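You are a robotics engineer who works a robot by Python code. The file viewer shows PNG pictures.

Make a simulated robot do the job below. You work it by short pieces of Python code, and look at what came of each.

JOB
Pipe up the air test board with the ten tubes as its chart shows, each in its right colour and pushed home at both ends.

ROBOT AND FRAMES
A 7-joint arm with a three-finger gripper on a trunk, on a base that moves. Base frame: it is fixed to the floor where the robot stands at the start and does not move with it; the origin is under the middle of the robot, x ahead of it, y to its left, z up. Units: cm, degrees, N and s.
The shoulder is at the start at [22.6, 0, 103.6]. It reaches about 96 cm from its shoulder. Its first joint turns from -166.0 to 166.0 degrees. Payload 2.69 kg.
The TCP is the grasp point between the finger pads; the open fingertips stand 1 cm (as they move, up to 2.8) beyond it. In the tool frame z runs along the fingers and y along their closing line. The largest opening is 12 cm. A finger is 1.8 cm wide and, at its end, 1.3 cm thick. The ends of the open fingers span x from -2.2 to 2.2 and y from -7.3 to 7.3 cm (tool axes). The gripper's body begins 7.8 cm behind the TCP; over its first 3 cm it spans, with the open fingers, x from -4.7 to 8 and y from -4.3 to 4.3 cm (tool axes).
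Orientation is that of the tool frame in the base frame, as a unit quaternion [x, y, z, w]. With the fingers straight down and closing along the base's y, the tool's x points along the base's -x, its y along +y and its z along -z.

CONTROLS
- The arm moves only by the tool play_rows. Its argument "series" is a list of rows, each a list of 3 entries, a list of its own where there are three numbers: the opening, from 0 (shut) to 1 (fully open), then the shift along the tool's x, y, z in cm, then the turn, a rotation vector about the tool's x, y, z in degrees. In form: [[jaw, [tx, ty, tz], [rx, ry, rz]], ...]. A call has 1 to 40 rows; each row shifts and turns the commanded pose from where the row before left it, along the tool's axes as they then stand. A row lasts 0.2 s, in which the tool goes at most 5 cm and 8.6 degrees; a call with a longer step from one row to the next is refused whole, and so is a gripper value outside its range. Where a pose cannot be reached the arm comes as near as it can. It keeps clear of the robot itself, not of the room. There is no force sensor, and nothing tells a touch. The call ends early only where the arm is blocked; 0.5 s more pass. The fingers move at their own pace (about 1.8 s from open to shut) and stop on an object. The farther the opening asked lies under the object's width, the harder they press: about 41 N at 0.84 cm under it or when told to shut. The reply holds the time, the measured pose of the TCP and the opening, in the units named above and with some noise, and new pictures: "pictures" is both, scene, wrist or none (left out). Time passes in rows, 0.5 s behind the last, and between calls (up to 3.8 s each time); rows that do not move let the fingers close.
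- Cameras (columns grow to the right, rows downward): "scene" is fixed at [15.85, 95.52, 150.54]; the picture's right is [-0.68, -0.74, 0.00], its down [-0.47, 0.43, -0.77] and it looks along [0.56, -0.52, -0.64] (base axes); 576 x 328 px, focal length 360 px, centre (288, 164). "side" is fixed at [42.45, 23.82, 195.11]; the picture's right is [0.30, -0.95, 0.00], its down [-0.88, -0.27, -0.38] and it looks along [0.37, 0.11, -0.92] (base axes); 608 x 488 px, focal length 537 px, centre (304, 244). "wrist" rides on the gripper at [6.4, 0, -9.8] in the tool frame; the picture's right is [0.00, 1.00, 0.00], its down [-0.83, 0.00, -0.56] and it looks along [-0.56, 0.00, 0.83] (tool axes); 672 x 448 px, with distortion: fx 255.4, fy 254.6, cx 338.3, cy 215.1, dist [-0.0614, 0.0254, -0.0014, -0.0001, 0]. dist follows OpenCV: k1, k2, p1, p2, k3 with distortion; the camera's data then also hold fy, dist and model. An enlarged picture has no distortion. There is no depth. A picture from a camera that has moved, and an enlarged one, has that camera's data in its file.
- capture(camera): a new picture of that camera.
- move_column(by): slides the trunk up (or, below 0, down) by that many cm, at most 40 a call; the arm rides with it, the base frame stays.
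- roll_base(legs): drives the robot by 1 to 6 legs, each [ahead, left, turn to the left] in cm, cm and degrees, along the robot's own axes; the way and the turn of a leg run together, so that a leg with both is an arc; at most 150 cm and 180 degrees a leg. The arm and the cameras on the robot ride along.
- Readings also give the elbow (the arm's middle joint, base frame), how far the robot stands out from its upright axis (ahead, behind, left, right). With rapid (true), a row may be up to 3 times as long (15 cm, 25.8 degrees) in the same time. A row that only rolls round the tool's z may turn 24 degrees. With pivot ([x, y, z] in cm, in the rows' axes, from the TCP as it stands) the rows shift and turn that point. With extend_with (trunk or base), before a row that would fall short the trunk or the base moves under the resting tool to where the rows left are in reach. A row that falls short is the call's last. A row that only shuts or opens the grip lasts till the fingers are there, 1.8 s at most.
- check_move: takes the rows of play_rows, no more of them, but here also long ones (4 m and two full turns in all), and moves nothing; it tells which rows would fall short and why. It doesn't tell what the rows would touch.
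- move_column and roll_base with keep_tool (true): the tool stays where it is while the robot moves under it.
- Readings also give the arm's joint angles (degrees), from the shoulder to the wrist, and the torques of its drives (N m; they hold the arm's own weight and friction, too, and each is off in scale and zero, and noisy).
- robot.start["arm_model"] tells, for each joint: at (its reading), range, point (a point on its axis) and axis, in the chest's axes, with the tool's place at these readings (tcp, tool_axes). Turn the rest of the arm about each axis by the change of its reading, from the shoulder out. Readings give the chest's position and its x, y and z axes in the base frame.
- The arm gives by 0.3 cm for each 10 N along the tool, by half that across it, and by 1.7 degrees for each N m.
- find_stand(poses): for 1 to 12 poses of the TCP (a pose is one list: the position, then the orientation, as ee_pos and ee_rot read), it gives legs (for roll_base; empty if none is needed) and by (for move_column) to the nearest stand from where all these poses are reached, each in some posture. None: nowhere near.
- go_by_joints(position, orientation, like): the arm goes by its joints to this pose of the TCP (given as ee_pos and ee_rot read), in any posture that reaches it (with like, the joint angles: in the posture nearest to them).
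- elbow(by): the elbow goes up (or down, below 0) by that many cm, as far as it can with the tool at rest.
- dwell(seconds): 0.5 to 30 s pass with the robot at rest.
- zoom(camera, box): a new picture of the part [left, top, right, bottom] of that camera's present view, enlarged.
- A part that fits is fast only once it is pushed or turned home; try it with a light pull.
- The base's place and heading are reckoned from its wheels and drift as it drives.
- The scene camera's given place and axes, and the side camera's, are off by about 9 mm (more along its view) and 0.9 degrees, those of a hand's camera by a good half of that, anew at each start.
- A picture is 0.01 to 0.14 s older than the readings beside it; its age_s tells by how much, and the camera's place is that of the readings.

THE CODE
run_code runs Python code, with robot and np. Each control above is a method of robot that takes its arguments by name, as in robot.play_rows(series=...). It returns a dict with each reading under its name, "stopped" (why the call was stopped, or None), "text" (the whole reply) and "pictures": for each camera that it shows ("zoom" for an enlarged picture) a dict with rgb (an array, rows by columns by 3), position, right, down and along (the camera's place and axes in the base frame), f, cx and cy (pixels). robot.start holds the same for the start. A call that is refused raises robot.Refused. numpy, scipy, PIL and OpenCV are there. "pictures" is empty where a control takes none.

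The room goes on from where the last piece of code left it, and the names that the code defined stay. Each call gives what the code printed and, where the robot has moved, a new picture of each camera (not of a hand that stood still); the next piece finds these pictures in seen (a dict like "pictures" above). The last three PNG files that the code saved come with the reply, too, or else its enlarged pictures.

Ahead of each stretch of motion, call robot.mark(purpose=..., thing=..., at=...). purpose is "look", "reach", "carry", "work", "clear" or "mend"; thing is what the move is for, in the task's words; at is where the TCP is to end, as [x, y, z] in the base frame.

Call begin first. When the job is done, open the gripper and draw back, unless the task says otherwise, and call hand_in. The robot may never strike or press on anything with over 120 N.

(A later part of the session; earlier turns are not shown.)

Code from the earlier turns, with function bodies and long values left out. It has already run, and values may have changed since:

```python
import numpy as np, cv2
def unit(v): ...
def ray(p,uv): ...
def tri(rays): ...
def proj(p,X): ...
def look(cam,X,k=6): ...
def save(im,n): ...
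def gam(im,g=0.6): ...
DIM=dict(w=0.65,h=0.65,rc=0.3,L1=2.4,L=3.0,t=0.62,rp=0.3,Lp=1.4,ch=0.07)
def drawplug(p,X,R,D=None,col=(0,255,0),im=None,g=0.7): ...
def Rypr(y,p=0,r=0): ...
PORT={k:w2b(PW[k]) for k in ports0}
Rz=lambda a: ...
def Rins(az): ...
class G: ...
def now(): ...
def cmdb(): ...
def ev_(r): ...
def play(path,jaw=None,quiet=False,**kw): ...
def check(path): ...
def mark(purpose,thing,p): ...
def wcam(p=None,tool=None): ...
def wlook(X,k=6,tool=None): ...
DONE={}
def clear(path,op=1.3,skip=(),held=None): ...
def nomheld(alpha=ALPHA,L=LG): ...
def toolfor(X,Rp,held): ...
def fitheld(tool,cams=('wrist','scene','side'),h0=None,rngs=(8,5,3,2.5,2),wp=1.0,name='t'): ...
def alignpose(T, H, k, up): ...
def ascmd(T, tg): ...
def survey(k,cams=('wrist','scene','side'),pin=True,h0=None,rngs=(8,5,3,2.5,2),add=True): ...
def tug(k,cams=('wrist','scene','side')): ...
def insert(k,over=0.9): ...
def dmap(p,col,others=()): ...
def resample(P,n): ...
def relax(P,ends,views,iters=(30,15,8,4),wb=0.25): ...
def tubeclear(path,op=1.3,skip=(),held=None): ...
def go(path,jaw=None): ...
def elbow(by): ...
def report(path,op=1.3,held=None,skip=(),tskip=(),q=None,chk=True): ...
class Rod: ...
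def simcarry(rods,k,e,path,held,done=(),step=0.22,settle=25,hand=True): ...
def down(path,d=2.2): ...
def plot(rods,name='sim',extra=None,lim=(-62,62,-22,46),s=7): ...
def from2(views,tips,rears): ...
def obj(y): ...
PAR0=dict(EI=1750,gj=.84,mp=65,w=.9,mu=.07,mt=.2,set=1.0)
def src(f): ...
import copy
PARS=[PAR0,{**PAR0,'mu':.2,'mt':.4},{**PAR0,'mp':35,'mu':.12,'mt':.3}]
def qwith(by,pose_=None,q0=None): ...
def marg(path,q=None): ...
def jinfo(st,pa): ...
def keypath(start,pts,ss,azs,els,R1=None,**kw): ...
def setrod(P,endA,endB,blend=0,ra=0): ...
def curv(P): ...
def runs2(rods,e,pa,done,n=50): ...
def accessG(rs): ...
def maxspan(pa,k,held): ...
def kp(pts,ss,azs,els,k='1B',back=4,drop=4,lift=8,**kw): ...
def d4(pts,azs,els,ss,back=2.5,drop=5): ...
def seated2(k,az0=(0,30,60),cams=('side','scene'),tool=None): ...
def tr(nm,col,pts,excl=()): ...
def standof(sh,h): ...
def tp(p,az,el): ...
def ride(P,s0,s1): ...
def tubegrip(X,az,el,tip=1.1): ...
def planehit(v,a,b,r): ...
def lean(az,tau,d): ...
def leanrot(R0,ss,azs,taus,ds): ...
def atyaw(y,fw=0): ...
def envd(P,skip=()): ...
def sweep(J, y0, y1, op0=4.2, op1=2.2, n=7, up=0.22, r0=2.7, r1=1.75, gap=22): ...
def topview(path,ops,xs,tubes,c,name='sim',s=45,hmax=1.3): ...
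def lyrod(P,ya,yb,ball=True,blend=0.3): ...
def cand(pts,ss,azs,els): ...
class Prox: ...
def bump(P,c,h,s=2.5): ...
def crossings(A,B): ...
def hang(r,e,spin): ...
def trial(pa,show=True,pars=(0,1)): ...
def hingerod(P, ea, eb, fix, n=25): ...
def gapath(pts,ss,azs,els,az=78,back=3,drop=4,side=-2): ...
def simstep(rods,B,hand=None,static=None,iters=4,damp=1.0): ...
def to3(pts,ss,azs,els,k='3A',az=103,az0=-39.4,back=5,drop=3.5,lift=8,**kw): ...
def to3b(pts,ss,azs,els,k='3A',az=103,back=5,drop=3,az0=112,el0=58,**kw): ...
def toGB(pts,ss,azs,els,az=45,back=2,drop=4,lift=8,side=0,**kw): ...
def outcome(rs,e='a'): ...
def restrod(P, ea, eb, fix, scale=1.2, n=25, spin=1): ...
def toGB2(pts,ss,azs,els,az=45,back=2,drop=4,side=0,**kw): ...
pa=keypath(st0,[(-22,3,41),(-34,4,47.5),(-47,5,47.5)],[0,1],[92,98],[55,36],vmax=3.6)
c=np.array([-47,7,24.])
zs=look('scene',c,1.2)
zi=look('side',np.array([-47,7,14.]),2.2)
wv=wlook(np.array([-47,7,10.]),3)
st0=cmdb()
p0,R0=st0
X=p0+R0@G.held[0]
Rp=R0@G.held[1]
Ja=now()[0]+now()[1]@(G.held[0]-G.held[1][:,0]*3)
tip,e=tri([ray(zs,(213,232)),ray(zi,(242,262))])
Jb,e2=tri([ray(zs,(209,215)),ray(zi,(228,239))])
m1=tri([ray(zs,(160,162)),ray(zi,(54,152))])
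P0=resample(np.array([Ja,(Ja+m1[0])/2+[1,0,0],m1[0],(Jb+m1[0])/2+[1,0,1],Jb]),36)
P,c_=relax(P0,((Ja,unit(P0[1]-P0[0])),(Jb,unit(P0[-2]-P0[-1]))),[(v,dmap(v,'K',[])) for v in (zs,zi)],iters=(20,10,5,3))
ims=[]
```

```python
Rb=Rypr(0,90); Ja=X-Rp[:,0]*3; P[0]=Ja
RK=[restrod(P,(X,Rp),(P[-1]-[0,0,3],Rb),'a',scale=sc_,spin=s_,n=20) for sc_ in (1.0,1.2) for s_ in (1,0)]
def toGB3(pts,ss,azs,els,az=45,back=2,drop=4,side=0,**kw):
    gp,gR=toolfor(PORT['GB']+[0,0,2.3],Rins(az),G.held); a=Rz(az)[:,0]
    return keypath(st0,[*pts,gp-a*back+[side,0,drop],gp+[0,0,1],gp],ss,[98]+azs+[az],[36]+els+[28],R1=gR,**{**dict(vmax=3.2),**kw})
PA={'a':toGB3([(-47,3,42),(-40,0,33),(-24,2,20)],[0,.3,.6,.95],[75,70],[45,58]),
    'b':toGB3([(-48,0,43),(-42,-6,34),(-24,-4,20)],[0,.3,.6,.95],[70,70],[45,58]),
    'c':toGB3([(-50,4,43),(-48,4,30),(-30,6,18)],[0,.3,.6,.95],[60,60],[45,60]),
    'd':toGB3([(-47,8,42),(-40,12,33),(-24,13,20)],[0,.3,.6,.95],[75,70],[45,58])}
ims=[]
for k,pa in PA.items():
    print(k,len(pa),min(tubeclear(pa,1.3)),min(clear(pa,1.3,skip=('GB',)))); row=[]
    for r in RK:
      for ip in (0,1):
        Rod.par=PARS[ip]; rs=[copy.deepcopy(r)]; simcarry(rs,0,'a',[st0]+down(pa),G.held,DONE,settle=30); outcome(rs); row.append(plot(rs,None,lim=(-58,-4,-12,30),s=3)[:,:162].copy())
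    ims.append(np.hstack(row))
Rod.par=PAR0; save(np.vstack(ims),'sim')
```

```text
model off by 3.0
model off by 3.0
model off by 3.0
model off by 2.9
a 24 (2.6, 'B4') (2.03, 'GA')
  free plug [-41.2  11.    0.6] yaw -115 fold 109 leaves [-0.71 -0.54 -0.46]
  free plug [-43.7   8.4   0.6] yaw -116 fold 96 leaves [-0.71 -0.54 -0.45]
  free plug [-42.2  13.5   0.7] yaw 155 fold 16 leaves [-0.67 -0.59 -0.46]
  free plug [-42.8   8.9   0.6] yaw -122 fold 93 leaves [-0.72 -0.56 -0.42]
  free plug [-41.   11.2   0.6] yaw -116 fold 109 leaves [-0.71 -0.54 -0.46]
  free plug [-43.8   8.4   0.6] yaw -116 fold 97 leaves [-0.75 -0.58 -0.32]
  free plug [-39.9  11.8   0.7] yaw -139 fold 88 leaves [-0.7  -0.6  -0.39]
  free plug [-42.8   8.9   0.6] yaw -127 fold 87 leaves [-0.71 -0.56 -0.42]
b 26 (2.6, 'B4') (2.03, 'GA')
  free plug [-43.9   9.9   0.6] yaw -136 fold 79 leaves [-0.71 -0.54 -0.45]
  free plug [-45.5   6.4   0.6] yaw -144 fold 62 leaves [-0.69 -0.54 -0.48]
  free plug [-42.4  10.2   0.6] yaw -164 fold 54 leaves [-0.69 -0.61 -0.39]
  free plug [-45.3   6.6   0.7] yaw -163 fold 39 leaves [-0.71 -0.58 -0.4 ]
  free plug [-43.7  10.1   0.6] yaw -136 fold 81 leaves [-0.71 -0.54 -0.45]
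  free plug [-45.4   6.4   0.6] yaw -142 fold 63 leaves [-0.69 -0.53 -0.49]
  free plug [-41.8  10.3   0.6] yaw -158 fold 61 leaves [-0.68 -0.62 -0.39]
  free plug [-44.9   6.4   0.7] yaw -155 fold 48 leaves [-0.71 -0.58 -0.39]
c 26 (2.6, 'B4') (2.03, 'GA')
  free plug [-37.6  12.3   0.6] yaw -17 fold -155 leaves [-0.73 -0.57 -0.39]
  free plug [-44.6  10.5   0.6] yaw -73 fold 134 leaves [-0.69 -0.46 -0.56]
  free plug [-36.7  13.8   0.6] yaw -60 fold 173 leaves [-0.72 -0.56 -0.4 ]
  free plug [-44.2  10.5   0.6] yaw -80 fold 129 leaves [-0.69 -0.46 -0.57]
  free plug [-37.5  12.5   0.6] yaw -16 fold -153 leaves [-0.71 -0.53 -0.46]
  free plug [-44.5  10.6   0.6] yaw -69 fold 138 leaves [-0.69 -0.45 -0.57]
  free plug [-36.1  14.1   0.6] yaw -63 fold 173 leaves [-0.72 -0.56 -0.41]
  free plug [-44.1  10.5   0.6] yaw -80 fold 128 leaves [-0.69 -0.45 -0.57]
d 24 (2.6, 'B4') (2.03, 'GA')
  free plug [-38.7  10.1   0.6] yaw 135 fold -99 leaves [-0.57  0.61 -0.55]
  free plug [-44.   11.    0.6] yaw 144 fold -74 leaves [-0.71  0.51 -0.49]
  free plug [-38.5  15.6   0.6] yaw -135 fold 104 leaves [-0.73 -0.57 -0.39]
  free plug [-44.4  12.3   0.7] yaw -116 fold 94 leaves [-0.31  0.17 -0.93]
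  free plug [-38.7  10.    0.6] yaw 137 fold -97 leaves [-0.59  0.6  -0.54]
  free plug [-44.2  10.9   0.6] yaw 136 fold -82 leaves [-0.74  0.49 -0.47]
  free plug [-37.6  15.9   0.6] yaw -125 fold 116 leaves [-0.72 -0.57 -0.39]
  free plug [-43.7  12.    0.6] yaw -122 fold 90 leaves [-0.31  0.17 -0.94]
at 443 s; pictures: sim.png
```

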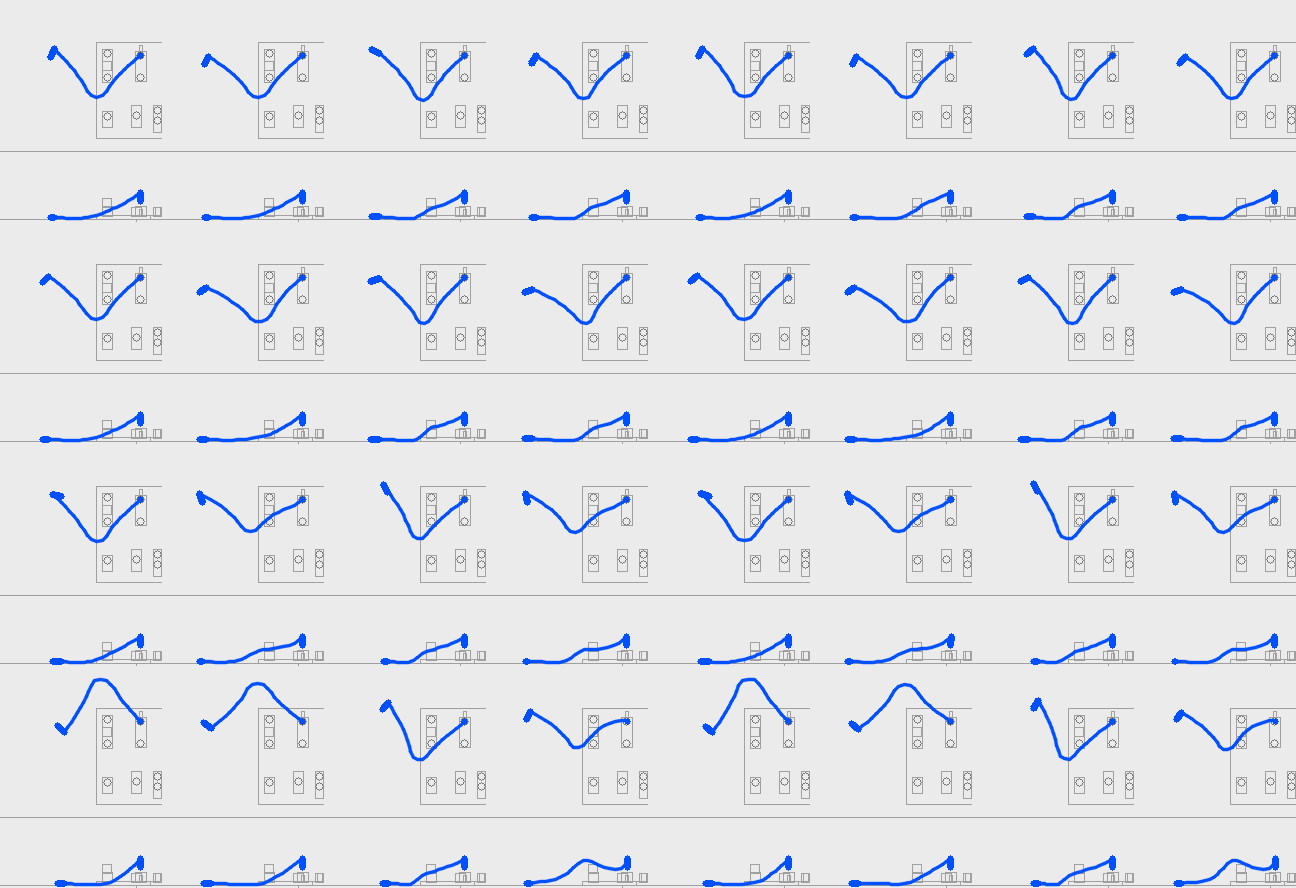

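```python
PA={'a':toGB3([(-57,1,48),(-55,0,43),(-34,0,35),(-15,4,27)],[0,.35,.7,.96],[90,85],[40,55]),
    'b':toGB3([(-57,-2,48),(-55,-6,43),(-34,-2,35),(-16,8,27)],[0,.35,.7,.96],[90,85],[38,55]),
    'c':toGB3([(-57,-2,48),(-55,-4,43),(-36,6,35),(-16,13,26)],[0,.35,.7,.96],[90,80],[38,55],back=1),
    'd':toGB3([(-56,8,48),(-55,8,43),(-36,-4,35),(-16,-2,26)],[0,.35,.7,.96],[90,85],[40,55])}
ims=[]
for k,pa in PA.items():
    print(k,len(pa),min(tubeclear(pa,1.3)),min(clear(pa,1.3,skip=('GB',)))); row=[]; marg(pa)
    for r in RK:
      for ip in (0,1):
        Rod.par=PARS[ip]; rs=[copy.deepcopy(r)]; simcarry(rs,0,'a',[st0]+down(pa),G.held,DONE,settle=30); outcome(rs); row.append(plot(rs,None,lim=(-58,-4,-12,30),s=3)[:,:162].copy())
    ims.append(np.hstack(row))
Rod.par=PAR0; save(np.vstack(ims),'sim')
```

```text
a 29 (2.6, 'B4') (2.03, 'GA')
    [ 99.   4.  66.  20.   4.  17. 103.] end [  62.   72.  -81.  125. -160.   87.   69.] [110.  11.] lowest elbow 11
    [92.  6. 54. 20. 14. 16. 82.] end [  64.   95.  -93.  125. -150.   77.   90.] [84. 25.] lowest elbow 25
  free plug [-45.6   9.7   0.6] yaw -162 fold 27 leaves [-0.33  0.55 -0.76]
  free plug [-49.5   4.4   0.6] yaw -152 fold 33 leaves [-0.99 -0.09  0.08]
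  free plug [-40.6  11.    0.7] yaw 179 fold 43 leaves [-0.64 -0.68 -0.36]
  free plug [-46.2   6.    0.8] yaw -160 fold 35 leaves [-0.3   0.11 -0.95]
  free plug [-41.9   7.4   0.6] yaw 179 fold 32 leaves [-0.55 -0.64 -0.53]
  free plug [-49.4   4.5   0.6] yaw -150 fold 35 leaves [-0.99 -0.09  0.08]
  free plug [-39.7  10.9   0.6] yaw 178 fold 43 leaves [-0.64 -0.69 -0.33]
  free plug [-46.2   6.2   0.7] yaw -158 fold 41 leaves [-0.71 -0.56 -0.44]
b 29 (2.6, 'B4') (2.03, 'GA')
    [101.   3.  66.  16.   4.  15. 103.] end [  62.   71.  -81.  125. -160.   87.   68.] [111.  11.] lowest elbow 11
    [96.  6. 55. 16. 13. 12. 85.] end [  64.   93.  -92.  125. -151.   78.   87.] [87. 23.] lowest elbow 23
  free plug [-45.8   7.7   0.6] yaw -153 fold 30 leaves [-0.34  0.56 -0.76]
  free plug [-51.    1.7   0.6] yaw -158 fold 8 leaves [-0.97  0.25  0.04]
  free plug [-41.6   9.8   0.7] yaw -175 fold 45 leaves [-0.65 -0.67 -0.37]
  free plug [-45.9   4.4   0.8] yaw -159 fold 34 leaves [-0.29  0.1  -0.95]
  free plug [-45.7   7.7   0.6] yaw -152 fold 31 leaves [-0.35  0.56 -0.75]
  free plug [-50.7   1.8   0.6] yaw -159 fold 7 leaves [-0.97  0.25  0.02]
  free plug [-41.   10.1   0.6] yaw -172 fold 49 leaves [-0.64 -0.67 -0.37]
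  free plug [-45.7   4.4   0.8] yaw -156 fold 36 leaves [-0.29  0.1  -0.95]
c 29 (2.6, 'B4') (2.03, 'GA')
    [101.   3.  62.  21.   8.  18.  97.] end [  63.   79.  -85.  125. -156.   84.   75.] [102.  15.] lowest elbow 15
    [98.  6. 51. 21. 15. 13. 79.] end [  63.   99.  -96.  125. -149.   75.   93.] [79. 27.] lowest elbow 27
  free plug [-43.4   5.4   0.6] yaw -136 fold 2 leaves [-0.72  0.5  -0.48]
  free plug [-48.4   1.5   0.6] yaw -148 fold -1 leaves [-0.89  0.3  -0.34]
  free plug [-41.6  13.2   0.6] yaw 178 fold 43 leaves [-0.69 -0.61 -0.4 ]
  free plug [-45.9   6.3   0.8] yaw -161 fold 35 leaves [-0.3   0.11 -0.95]
  free plug [-43.2   5.4   0.6] yaw -138 fold 0 leaves [-0.72  0.5  -0.48]
  free plug [-48.3   1.7   0.6] yaw -148 fold -1 leaves [-0.89  0.3  -0.34]
  free plug [-41.1  13.6   0.6] yaw 177 fold 43 leaves [-0.69 -0.61 -0.4 ]
  free plug [-45.8   6.3   0.8] yaw -158 fold 37 leaves [-0.3   0.11 -0.95]
d 29 (2.6, 'B4') (2.03, 'GA')
    [ 96.   4.  67.  19.   4.  16. 105.] end [  62.   70.  -80.  125. -160.   87.   67.] [112.  10.] lowest elbow 10
    [87.  6. 54. 19. 14. 21. 83.] end [  64.   95.  -93.  125. -150.   77.   89.] [84. 25.] lowest elbow 25
  free plug [-41.6   9.7   0.6] yaw 144 fold -2 leaves [-0.54 -0.64 -0.54]
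  free plug [-48.3   8.9   0.6] yaw 177 fold 8 leaves [-0.44  0.59 -0.68]
  free plug [-40.1  12.8   0.7] yaw 137 fold 0 leaves [-0.64 -0.68 -0.37]
  free plug [-46.4   9.9   0.6] yaw 170 fold 13 leaves [-0.72 -0.56 -0.41]
  free plug [-41.1   9.7   0.6] yaw 145 fold 0 leaves [-0.55 -0.64 -0.54]
  free plug [-48.3   8.9   0.6] yaw 178 fold 9 leaves [-0.44  0.59 -0.68]
  free plug [-39.8  13.    0.7] yaw 139 fold 2 leaves [-0.64 -0.67 -0.37]
  free plug [-46.3   9.9   0.6] yaw 172 fold 15 leaves [-0.72 -0.56 -0.42]
at 443 s; pictures: sim.png
```

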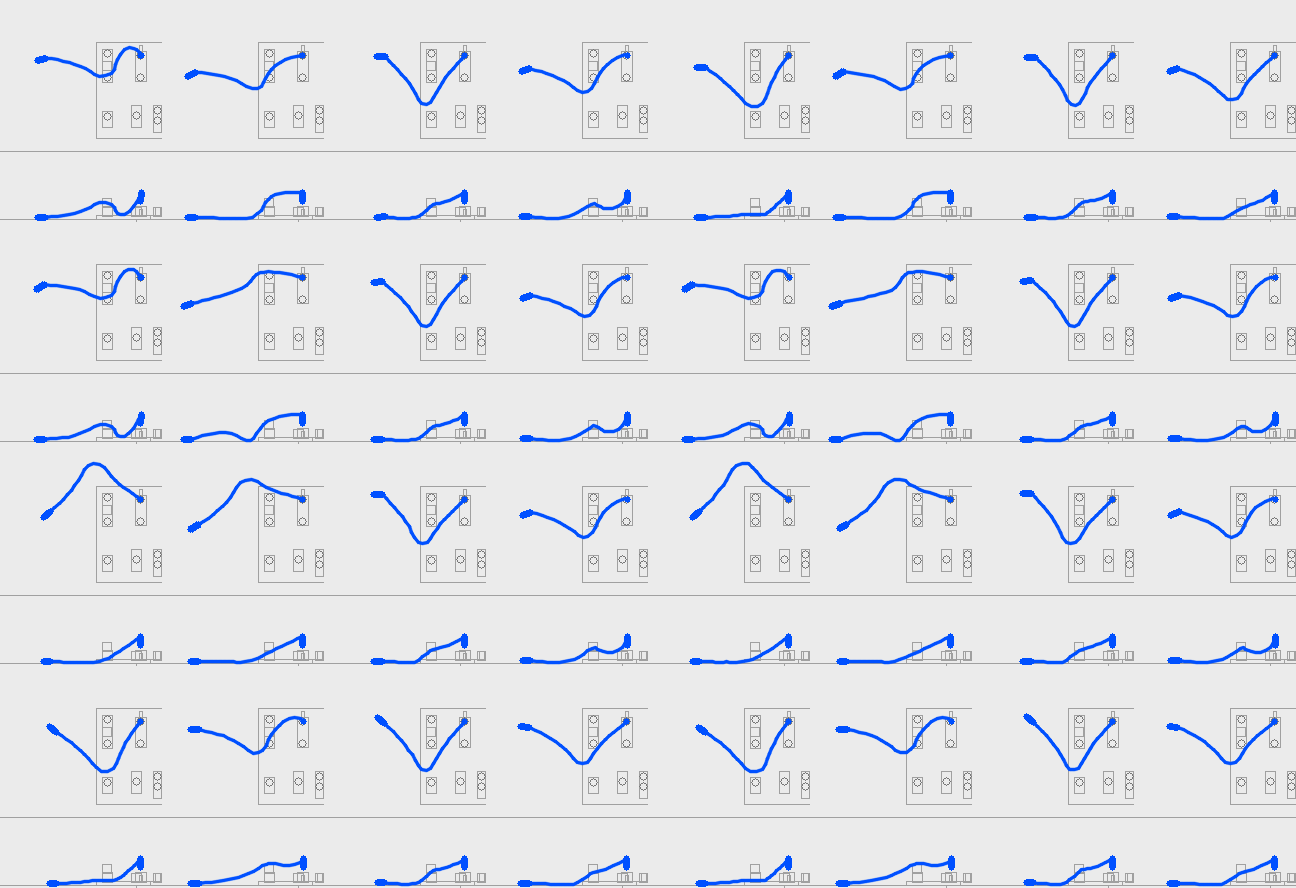

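```python
pa=keypath(st0,[(-56,6,48),(-55,5,43),(-38,-2,36),(-25,-1,29)],[0,.45,1],[98,94,90],[36,40,55],vmax=3.2)
c_=check(pa); print(len(pa),c_); marg(pa)
if 'every row' in c_:
    mark('carry',G.thing,pa[-1][0]); go(pa)
    c=np.array([-34,4,13.]); zs=look('scene',c,1.8); zi=look('side',np.array([-38,6,8.]),2.4)
    save(gam(zs['rgb']),'a'); save(gam(zi['rgb']),'b')
```

```text
17 every row is in reach
    [102.   5. 103.  21.  75.  15. 113.] end [ 62.  90. -44. 119. -85. 100.  29.] [118.  24.] lowest elbow 24
    [ 93.   7.  96.  21.  73.  20. 113.] end [ 71.  99. -51. 119. -78.  88.  27.] [104.  30.] lowest elbow 30
t 447.0 tcp [-24.62  -0.77  29.03] err [0.38 0.23 0.03] [-0.19  0.19 -0.  ] open 1.3 q [ 64.  91. -45. 118. -84.  98.  28.] tau [ 0.71 13.1   6.23 -0.85 -0.51 -0.99 -0.14] stop None
swivel, elbow h [116.  25.]
at 447 s; pictures: scene, wrist, side, a.png, b.png
```

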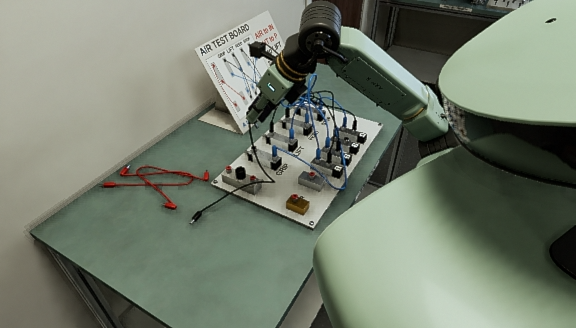

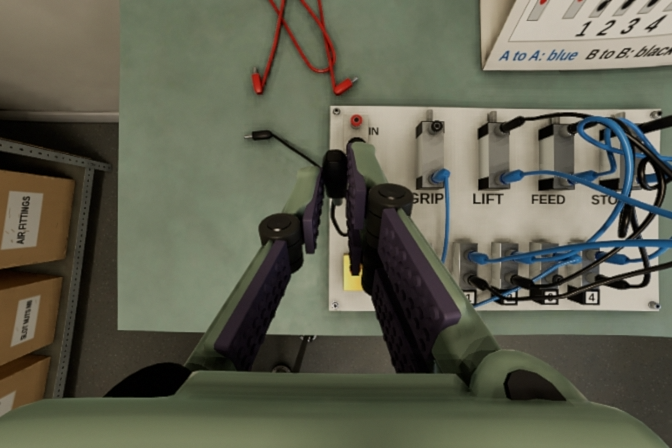

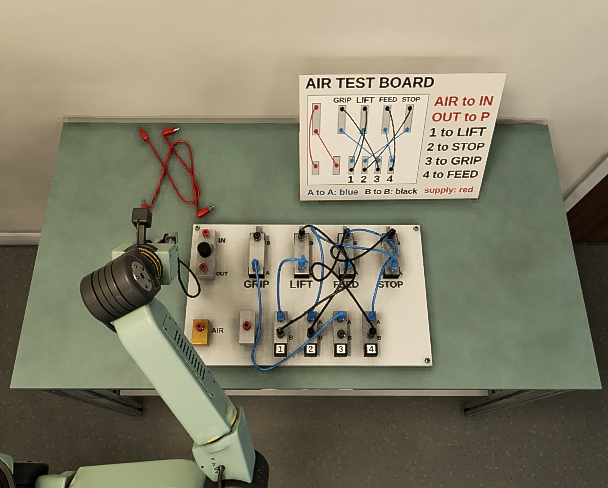

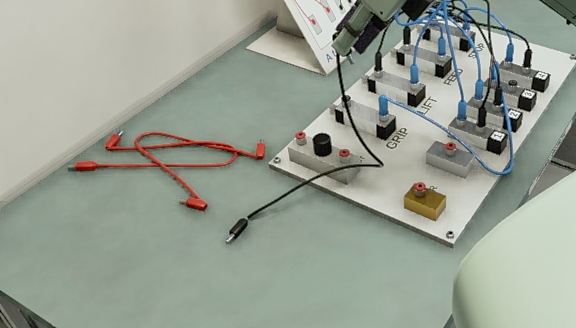

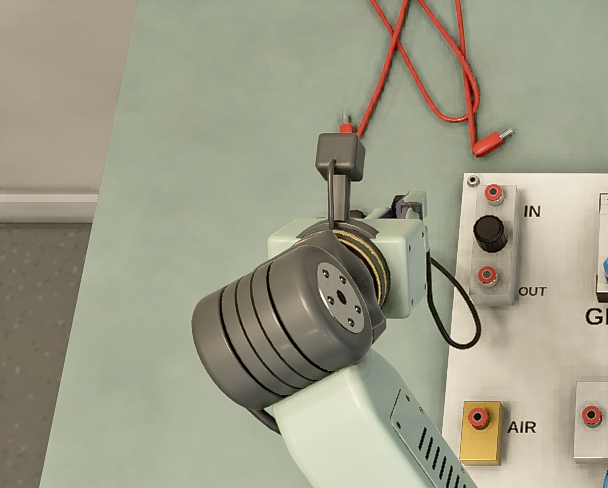

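```python
st0=cmdb(); p0,R0=st0; X=p0+R0@G.held[0]; Rp=R0@G.held[1]; Ja=X-Rp[:,0]*3; wv=wcam()
xb=from2([zs,wv],[(227,242),(245,138)],[(247,218),(272,134)]); xb[2]=.65; xb[4]=0; Jb=xb[:3]-Rypr(xb[3])[:,0]*3
m1=tri([ray(zs,(382,165)),ray(zi,(462,347))]); print(m1,Jb,Ja)
P0=resample(np.array([Ja,(-24.8,0,19),m1[0]+[-1.5,1,3],m1[0],m1[0]+[0,4,-1],(-29,5,4),Jb]),36)
P,c_=relax(P0,((Ja,unit(P0[1]-P0[0])),(Jb,unit(P0[-2]-P0[-1]))),[(v,dmap(v,'K',[])) for v in (zs,zi)],iters=(8,5,3)); print(c_,np.round(resample(P,12),1).tolist())
RK=[restrod(P,(X,Rp),(xb[:3],Rypr(xb[3])),'a',scale=sc_,spin=s_,n=20) for sc_ in (1.0,1.2) for s_ in (1,0)]
def toGB4(pts,ss,azs,els,az=45,back=2,drop=4,side=0,**kw):
    gp,gR=toolfor(PORT['GB']+[0,0,2.3],Rins(az),G.held); a=Rz(az)[:,0]
    return keypath(st0,[*pts,gp-a*back+[side,0,drop],gp+[0,0,1],gp],ss,[90]+azs+[az],[55]+els+[28],R1=gR,**{**dict(vmax=3.0),**kw})
PA={'a':toGB4([(-18,3,23)],[0,.5,.96],[82],[54]),
    'b':toGB4([(-16,-6,30),(-13,2,22)],[0,.6,.96],[85],[54]),
    'c':toGB4([(-22,8,35),(-16,14,28)],[0,.6,.96],[80],[54],back=1),
    'd':toGB4([(-25,10,28),(-18,14,20)],[0,.6,.96],[75],[54],back=1)}
ims=[]
for k,pa in PA.items():
    print(k,len(pa),min(tubeclear(pa,1.3)),min(clear(pa,1.3,skip=('GB',)))); row=[]; marg(pa)
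    for r in RK:
      for ip in (0,1):
        Rod.par=PARS[ip]; rs=[copy.deepcopy(r)]; simcarry(rs,0,'a',[st0]+down(pa),G.held,DONE,settle=30); outcome(rs); row.append(plot(rs,None,lim=(-58,-4,-12,30),s=3)[:,:162].copy())
    ims.append(np.hstack(row))
Rod.par=PAR0; save(np.vstack(ims),'sim')
```

```text
len 4.64 [0.21 0.21 0.11 0.11] [ -38.54   11.94   -0.54 -174.56    4.09    0.  ]
(array([-23.49,  -3.3 ,   7.72]), [0.031121702339187894, 0.031121702339189154]) [-35.55  12.22   0.65] [-25.     1.84  28.26]
5.146367342489818 [[-25.0, 1.8, 28.3], [-24.5, 2.1, 24.4], [-24.3, 1.9, 20.4], [-24.9, 0.6, 16.7], [-25.3, -1.2, 13.1], [-24.5, -2.8, 9.6], [-23.0, -1.3, 6.5], [-24.1, 2.3, 5.2], [-26.7, 5.2, 4.4], [-29.9, 7.4, 3.3], [-33.0, 9.4, 2.0], [-35.6, 12.2, 0.6]]
model off by 1.5
model off by 1.7
model off by 2.4
model off by 2.4
a 15 (2.6, 'B4') (2.03, 'GA')
    [ 99.  33.  67.  22.   4.  17. 105.] end [  62.   71.  -80.  125. -160.   87.   67.] [111.  11.] lowest elbow 11
    [95. 33. 59. 22. 10. 17. 92.] end [  64.   85.  -88.  125. -154.   82.   80.] [95. 19.] lowest elbow 19
  free plug [-34.7  12.6   0.6] yaw 174 fold 48 leaves [-0.55 -0.64 -0.53]
  free plug [-36.6  12.1   0.6] yaw 177 fold 45 leaves [-0.62 -0.69 -0.37]
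  free plug [-34.5  13.6   0.6] yaw -178 fold 56 leaves [-0.73 -0.62 -0.29]
  free plug [-36.7  12.3   0.6] yaw -172 fold 50 leaves [-0.75 -0.59 -0.29]
  free plug [-35.9  12.4   0.6] yaw -165 fold 50 leaves [-0.47 -0.25 -0.85]
  free plug [-37.3  12.2   0.6] yaw -165 fold 57 leaves [-0.75 -0.61 -0.26]
  free plug [-34.9  11.5   0.7] yaw -164 fold 50 leaves [-0.75 -0.61 -0.28]
  free plug [-36.6  11.9   0.7] yaw 179 fold 36 leaves [-0.75 -0.59 -0.3 ]
b 18 (2.6, 'B4') (2.03, 'GA')
    [ 94.  33.  68.  22.   3.  15. 107.] end [  62.   69.  -79.  125. -161.   88.   65.] [114.   9.] lowest elbow 9
    [92. 33. 60. 22. 10. 16. 93.] end [  64.   84.  -87.  125. -154.   83.   79.] [97. 18.] lowest elbow 18
  free plug [-33.3  12.2   0.6] yaw 163 fold 37 leaves [-0.55 -0.63 -0.55]
  free plug [-36.   12.2   0.6] yaw 172 fold 42 leaves [-0.55 -0.64 -0.53]
  free plug [-32.3  12.1   0.7] yaw -177 fold 57 leaves [-0.7  -0.7  -0.14]
  free plug [-35.1  12.    0.6] yaw -178 fold 48 leaves [-0.76 -0.64 -0.12]
  free plug [-32.2  10.2   0.6] yaw -163 fold 57 leaves [-0.73 -0.63 -0.27]
  free plug [-35.4  11.5   0.6] yaw -168 fold 42 leaves [-0.69 -0.47 -0.56]
  free plug [-34.5   7.9   0.7] yaw -175 fold 38 leaves [-0.62 -0.71 -0.34]
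  free plug [-35.6  10.7   0.8] yaw -170 fold 34 leaves [-0.75 -0.61 -0.28]
c 18 (2.6, 'B4') (2.03, 'GA')
    [101.  27.  65.  22.   6.  17. 101.] end [  63.   74.  -82.  125. -158.   86.   71.] [107.  13.] lowest elbow 13
    [98. 28. 58. 22. 11. 16. 90.] end [  64.   87.  -89.  125. -153.   81.   82.] [93. 20.] lowest elbow 20
  free plug [-31.   18.9   0.6] yaw -155 fold 62 leaves [-0.54  0.6  -0.59]
  free plug [-35.8  11.7   0.6] yaw -160 fold 27 leaves [-0.33  0.18 -0.93]
  free plug [-24.5  19.5   0.7] yaw 179 fold 68 leaves [-0.29  0.1  -0.95]
  free plug [-34.9  13.2   0.6] yaw -151 fold 41 leaves [-0.34  0.2  -0.92]
  free plug [-31.5  18.8   0.6] yaw -149 fold 67 leaves [-0.71  0.51 -0.49]
  free plug [-35.8  12.1   0.6] yaw -142 fold 32 leaves [-0.64  0.65 -0.4 ]
  free plug [-33.3  10.7   0.8] yaw -117 fold 58 leaves [-0.93  0.32 -0.17]
  free plug [-36.1  11.4   0.8] yaw -137 fold 37 leaves [-0.85  0.53 -0.01]
d 17 (2.6, 'B4') (2.03, 'GA')
    [101.  31.  64.  22.   7.  17. 100.] end [  63.   76.  -83.  125. -157.   86.   72.] [106.  14.] lowest elbow 14
    [99. 31. 58. 22. 11. 17. 89.] end [  64.   88.  -89.  125. -153.   81.   83.] [92. 20.] lowest elbow 20
  free plug [-35.4  14.1   0.6] yaw 172 fold 49 leaves [-0.56 -0.64 -0.53]
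  free plug [-37.   12.6   0.6] yaw 174 fold 43 leaves [-0.55 -0.64 -0.54]
  free plug [-36.7  13.    0.7] yaw -145 fold 71 leaves [-0.67 -0.44 -0.6 ]
  free plug [-37.4  12.2   0.7] yaw -145 fold 65 leaves [-0.69 -0.47 -0.55]
  free plug [-34.1  17.6   0.6] yaw -140 fold 65 leaves [-0.54  0.7  -0.47]
  free plug [-36.9  12.    0.6] yaw -131 fold 45 leaves [-0.5   0.78 -0.37]
  free plug [-34.5  16.6   0.8] yaw -137 fold 62 leaves [-0.64  0.68 -0.36]
  free plug [-37.2  11.2   0.8] yaw -129 fold 48 leaves [-0.83  0.51  0.21]
at 447 s; pictures: sim.png
```

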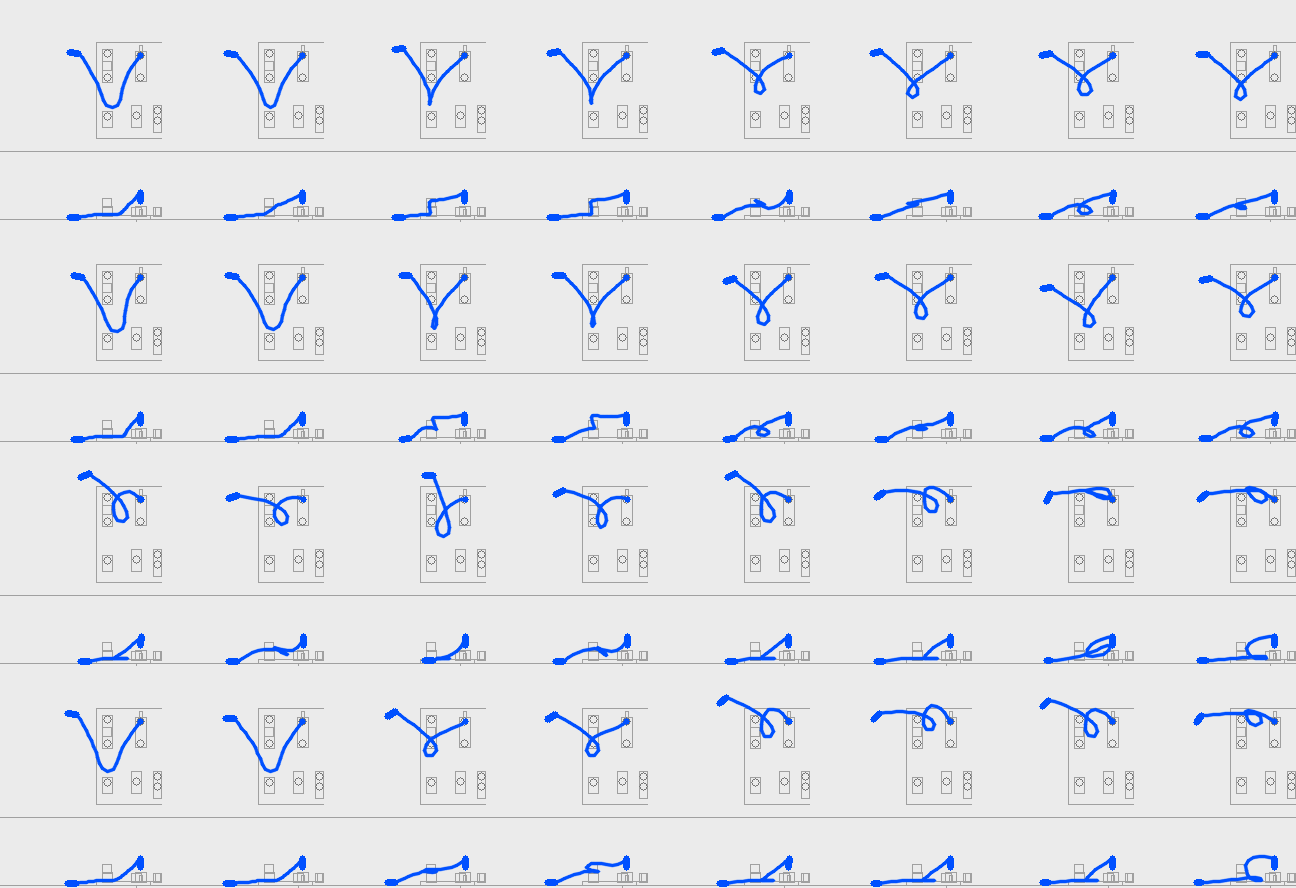

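```python
pa=toGB4([(-17,-1,27),(-14,4,20)],[0,.55,.96],[84],[54],az=47)
marg(pa,qwith(7)); elbow(7); report(pa,1.3,held=G.held,skip=('GB',))
if 'every row' in check(pa):
    mark('carry',G.thing,pa[-1][0]); go(pa)
    T,H=survey('GB')
    save(gam(look('scene',PORT['GB']+[-6,-3,1],3.5)['rgb']),'a'); save(gam(wlook(PORT['GB']+[0,0,2.5],2.4)['rgb']),'w')
```

```text
[88. 21. 58. 21. 11. 32. 92.] end [  65.   86.  -89.  125. -153.   79.   80.] [94. 20.] lowest elbow 20
    [87. 21. 52. 21. 15. 32. 81.] end [  65.   99.  -95.  125. -149.   73.   91.] [80. 27.] lowest elbow 27
t 448.4 tcp [-24.63  -0.78  29.04] err [0.37 0.22 0.04] [-0.19  0.19 -0.  ] open 1.3 q [ 74. 103. -53. 118. -74.  83.  25.] tau [-0.13 11.23  6.9  -1.59 -0.28 -0.95 -0.23] stop None
swivel, elbow h [98. 32.]
rows 16 every row is in reach
 env 18.4 18.0 17.1 14.7 12.1 9.6 7.3 5.7 4.8 3.9 3.3 3.0 2.7 2.5 2.0GA 1.8GA
 tubes 17.2 15.8 13.6 10.9 8.7 6.9 5.8 5.9 5.0 4.2 3.8 3.6 3.3 3.0 2.6 2.4
 arm to tubes 12.7 env (11.1, 'AIR') margin 11.0 q end [  65.   87.  -89.  125. -153.   78.   81.] elbow 20
 arm to tubes 12.7 env (11.9, 'AIR') margin 15.0 q end [  65.   99.  -95.  125. -149.   73.   92.] elbow 27
t 451.9 tcp [-12.7    9.35  10.53] err [0.28 0.02 0.2 ] [0.04 0.09 0.02] open 1.3 q [  65.   86.  -88.  125. -153.   78.   79.] tau [-0.21 13.11  8.44  1.36 -1.56 -0.23 -0.17] stop None
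swivel, elbow h [95. 19.]
['IN', 'GB']
pnp [ 0.1  -0.02 -0.06  0.03  0.04 -0.1 ] res 0.007018345705714399
held [ 0.12 -0.06  0.05  0.3   3.1  -0.01] sd [0.01 0.01 0.01 0.71 0.31 0.17] rms 0.38
face [0.23 0.01 2.18] tip [0.28 0.07 0.81] dir [ 0.03  0.04 -1.  ] true-cmd [ 0.32 -0.    0.  ]
at 452 s; pictures: scene, wrist, side, t.png, a.png, w.png
```

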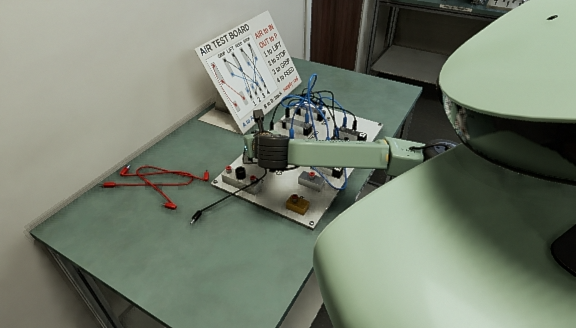

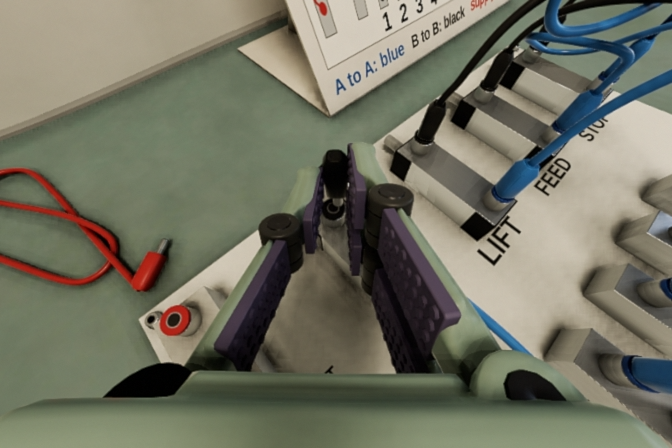

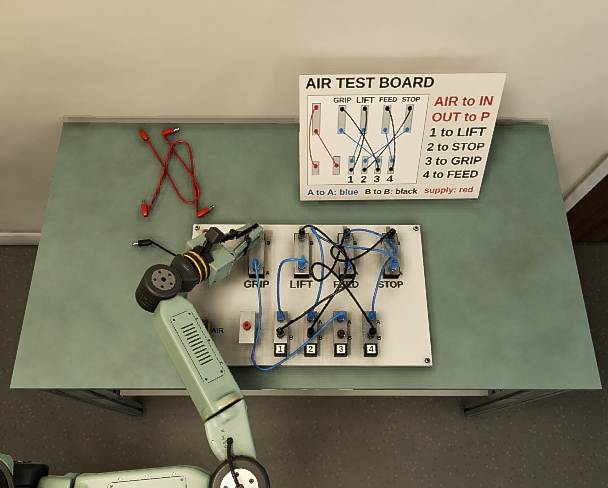

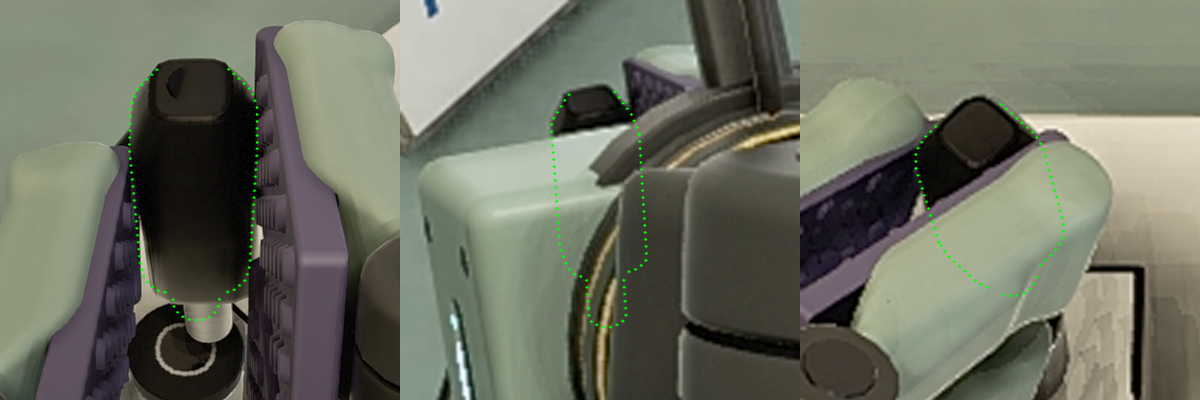

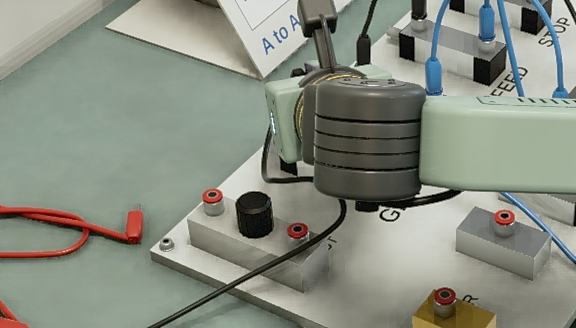

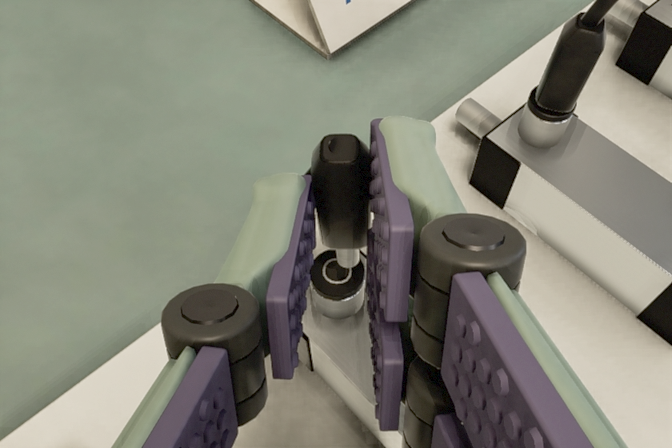

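```python
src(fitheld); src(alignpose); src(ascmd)
n0=nomheld(); v=G.V if False else None
wz=wlook(T[0]+T[1]@(H[0]+H[1][:,0]*.3),6,T); im=drawplug(wz,T[0]+T[1]@H[0],T[1]@H[1],DIM,g=.55); save(im,'w')
```

```text
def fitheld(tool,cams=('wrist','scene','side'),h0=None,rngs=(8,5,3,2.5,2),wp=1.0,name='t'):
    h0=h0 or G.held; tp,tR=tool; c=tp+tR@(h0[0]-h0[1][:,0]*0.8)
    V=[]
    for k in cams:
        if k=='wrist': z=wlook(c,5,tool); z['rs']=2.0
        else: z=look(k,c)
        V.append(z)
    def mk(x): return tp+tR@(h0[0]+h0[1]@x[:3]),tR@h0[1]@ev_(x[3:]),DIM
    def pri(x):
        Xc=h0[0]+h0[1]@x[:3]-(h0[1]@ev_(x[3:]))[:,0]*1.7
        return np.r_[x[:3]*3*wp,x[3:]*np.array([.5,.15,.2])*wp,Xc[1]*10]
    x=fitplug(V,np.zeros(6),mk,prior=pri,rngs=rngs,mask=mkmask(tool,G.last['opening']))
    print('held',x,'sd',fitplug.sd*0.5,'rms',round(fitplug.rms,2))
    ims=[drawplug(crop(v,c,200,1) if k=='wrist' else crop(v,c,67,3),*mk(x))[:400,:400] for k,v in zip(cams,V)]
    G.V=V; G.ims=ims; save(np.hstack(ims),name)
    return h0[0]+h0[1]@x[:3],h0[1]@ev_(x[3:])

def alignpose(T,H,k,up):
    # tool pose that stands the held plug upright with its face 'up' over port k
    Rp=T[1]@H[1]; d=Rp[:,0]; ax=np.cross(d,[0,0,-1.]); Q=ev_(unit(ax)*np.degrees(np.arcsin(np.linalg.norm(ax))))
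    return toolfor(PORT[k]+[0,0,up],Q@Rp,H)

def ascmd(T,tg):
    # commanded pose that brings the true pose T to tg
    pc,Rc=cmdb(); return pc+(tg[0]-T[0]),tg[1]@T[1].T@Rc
at 452 s; pictures: w.png
```

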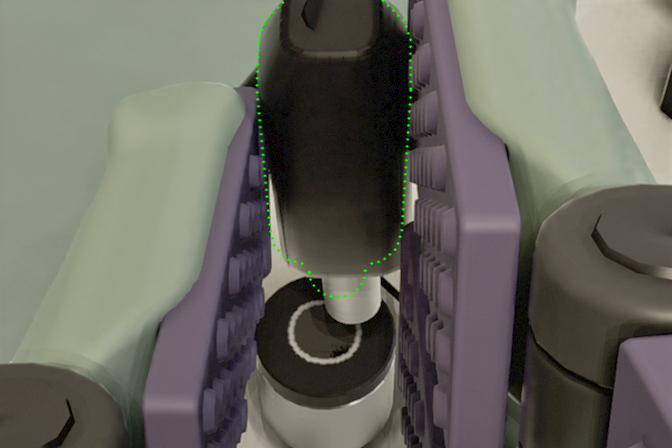

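```python
ims=[]; FITS=[]
for sk,pt,fw in [(3.5,0,.25),(3.5,-4,.25),(3.5,4,.35)]:
    R_=n0[1]@ev_(np.array([0,pt,sk])); c_=n0[0]-n0[1][:,0]*1.7+n0[1][:,0]*fw; h0=(c_+R_[:,0]*1.7,R_)
    Hh=fitheld(T,('wrist','side'),h0,rngs=(6,4,3,2.5,2),name='t'); FITS.append(Hh)
    X=T[0]+T[1]@Hh[0]; d=T[1]@Hh[1][:,0]; print('  face',X-PORT['GB'],'tip',X+d*1.38-PORT['GB'],'dir',d,'in tool',Hh[0],Hh[1][:,0])
    ims.append(np.vstack([drawplug(wz,X,T[1]@Hh[1],DIM,g=.55)[:,136:536],G.ims[1]]))
save(np.hstack(ims),'t')
```

```text
held [-0.12 -0.05  0.26 -0.21 -2.47 -0.89] sd [0.02 0.   0.01 0.74 0.18 0.1 ] rms 0.42
  face [ 0.17 -0.22  2.17] tip [ 0.17 -0.3   0.79] dir [ 0.   -0.06 -1.  ] in tool [-0.99  0.05  3.47] [-0.9   0.05  0.43]
held [-0.11 -0.05  0.15  0.31  1.4  -0.81] sd [0.01 0.   0.01 0.75 0.18 0.09] rms 0.43
  face [ 0.17 -0.22  2.17] tip [ 0.17 -0.3   0.79] dir [ 0.   -0.06 -1.  ] in tool [-0.98  0.05  3.47] [-0.9   0.05  0.43]
held [-0.27 -0.04  0.37  0.07 -6.64 -0.93] sd [0.02 0.   0.01 0.71 0.18 0.12] rms 0.44
  face [ 0.16 -0.23  2.2 ] tip [ 0.16 -0.31  0.82] dir [-0.   -0.06 -1.  ] in tool [-0.96  0.05  3.45] [-0.9   0.04  0.43]
at 452 s; pictures: t.png
```

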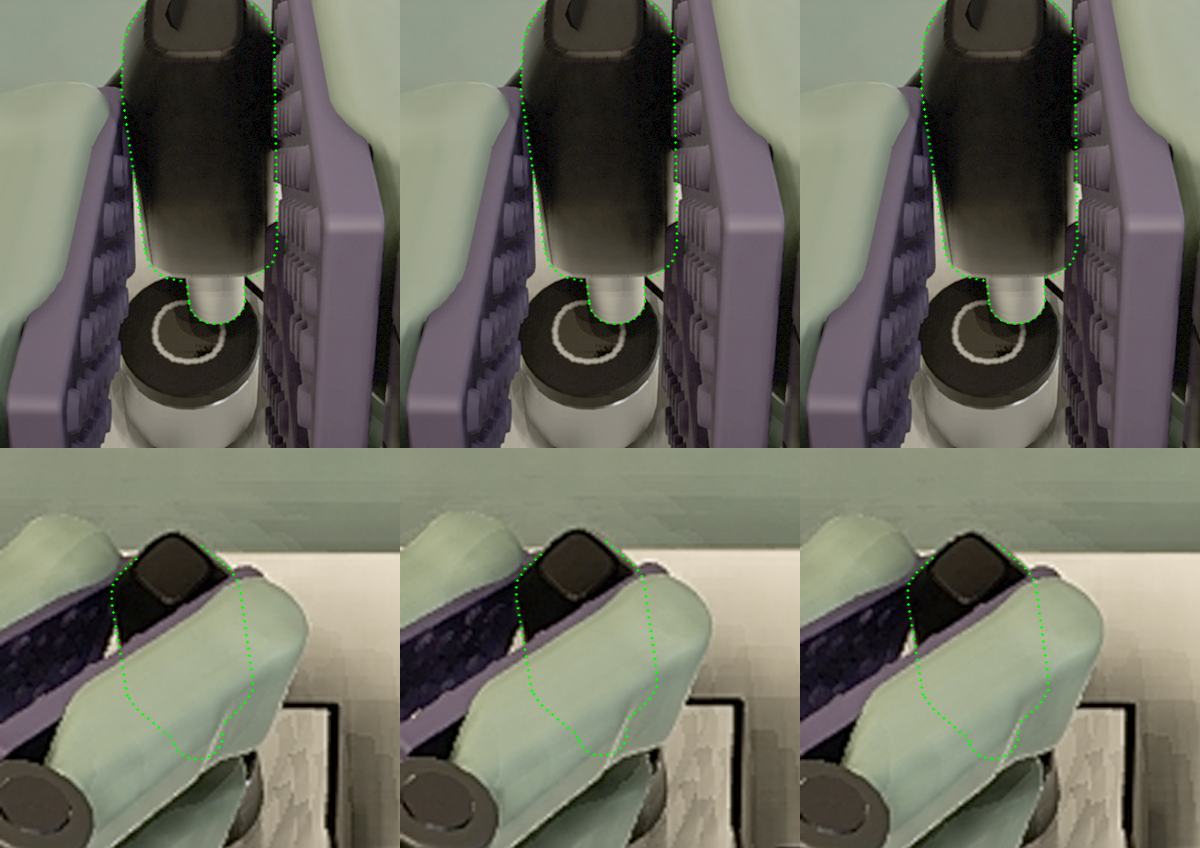

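```python
G.H=FITS[0]; G.T=T; al=alignpose(T,G.H,'GB',0); print(clear([al],1.3),clear([al],2.4,skip=('GB','c-11')))
if insert('GB'):
    f=tug('GB',('wrist','side')); print('face',f)
save(gam(wlook(PORT['GB']+[0,0,1],4)['rgb']),'w')
```

```text
[(0.14, 'GB')] [(1.02, 'GA')]
stage1 face 0.75 F [0.86 3.63 6.24]
stage2 face 0.16 F [ 2.23  6.04 13.56]
pull F [ 0.26  0.75 -2.54] face by reading 0.15
['IN']
pnp [-0.02  0.    0.01  0.   -0.    0.  ] res 0.0006079421315892052
held [-0.04 -0.01 -0.02  0.34  1.39 -0.34] sd [0.02 0.01 0.01 0.68 0.29 0.16] rms 0.39
face [-0.02 -0.05  0.04] tip [-0.   -0.02 -1.34] dir [ 0.01  0.02 -1.  ] true-cmd [ 0.31 -0.05 -0.27]
face 0.037414785581509236
at 456 s; pictures: scene, wrist, side, t.png, w.png
```

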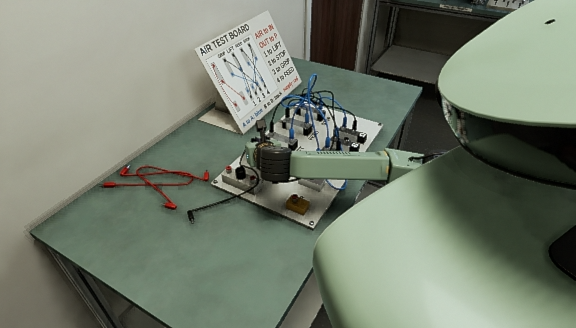

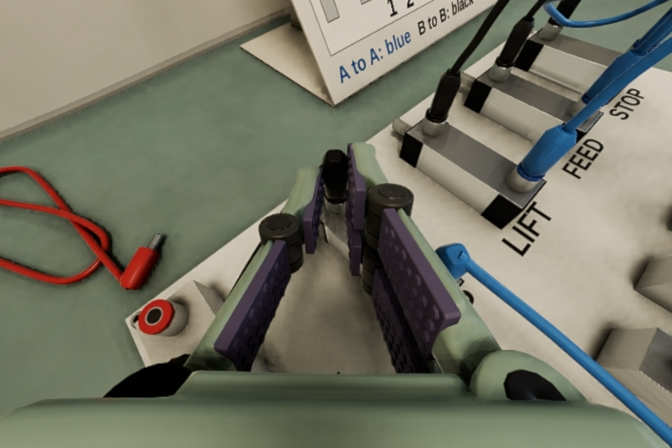

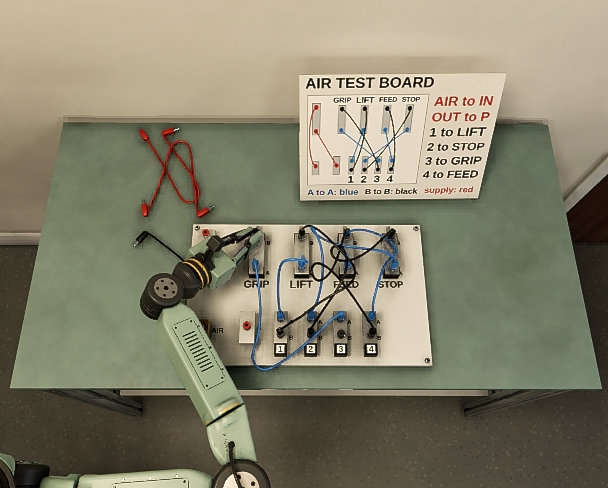

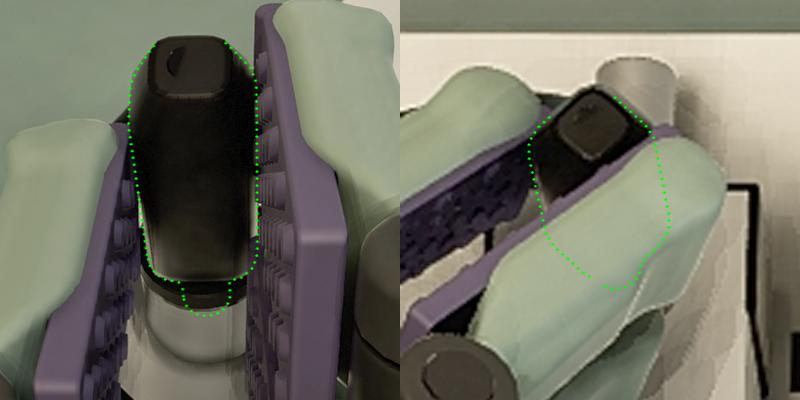

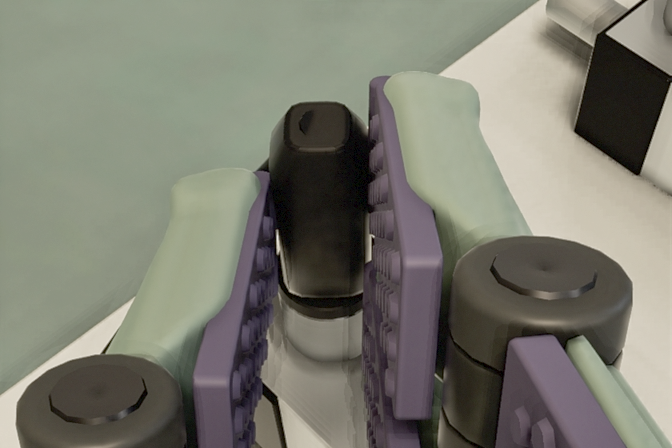

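```python
DONE['GB']='K4'; pc,Rc=cmdb(); mark('clear',G.thing,pc-Rc[:,2]*3); play([(pc,Rc)],2.4/12,quiet=True); G.held=None
st0=cmdb(); p0,R0=st0
pa=keypath(st0,[p0-R0[:,2]*2.5+[0,0,2.5],(-21,7,18),(-34,12,15)],[.1,1],[47,15],[28,108],vmax=3.8)
report(pa,2.4,skip=('GB',)); marg(pa); marg(pa,qwith(8))
```

```text
rows 17 every row is in reach
 env 1.4GA 2.2 2.8 3.5 4.7 4.3 4.3 4.7 5.2 5.8 6.4 6.5 6.9 7.8 8.8 9.5 9.7
 tubes 1.9B4 2.8 3.3 4.1 5.3 6.7 8.2 9.4 10.8 12.3 13.9 15.5 17.2 19.0 19.6 19.5 19.4
 arm to tubes 12.4 env (8.9, 'AIR') margin 1.0 q end [ 29.  88. -63.  80. -78. 113. 104.] elbow 22
 arm to tubes 12.4 env (8.9, 'AIR') margin 0.0 q end [ 28.  86. -61.  80. -80. 115. 105.] elbow 21
    [98. 31. 56. 19.  5.  1. 68.] end [ 29.  88. -63.  80. -78. 113. 104.] [113.  22.] lowest elbow 17
    [98. 33. 56. 19.  5.  0. 67.] end [ 28.  86. -61.  80. -80. 115. 105.] [115.  21.] lowest elbow 17
    [99. 19. 49. 19.  8. 11. 71.] end [ 33.  98. -75.  80. -66. 103. 101.] [97. 27.] lowest elbow 25
    [98. 25. 50. 19.  8.  9. 71.] end [ 33.  99. -76.  80. -65. 102. 101.] [95. 28.] lowest elbow 25
at 457 s; pictures: scene, wrist, side
```

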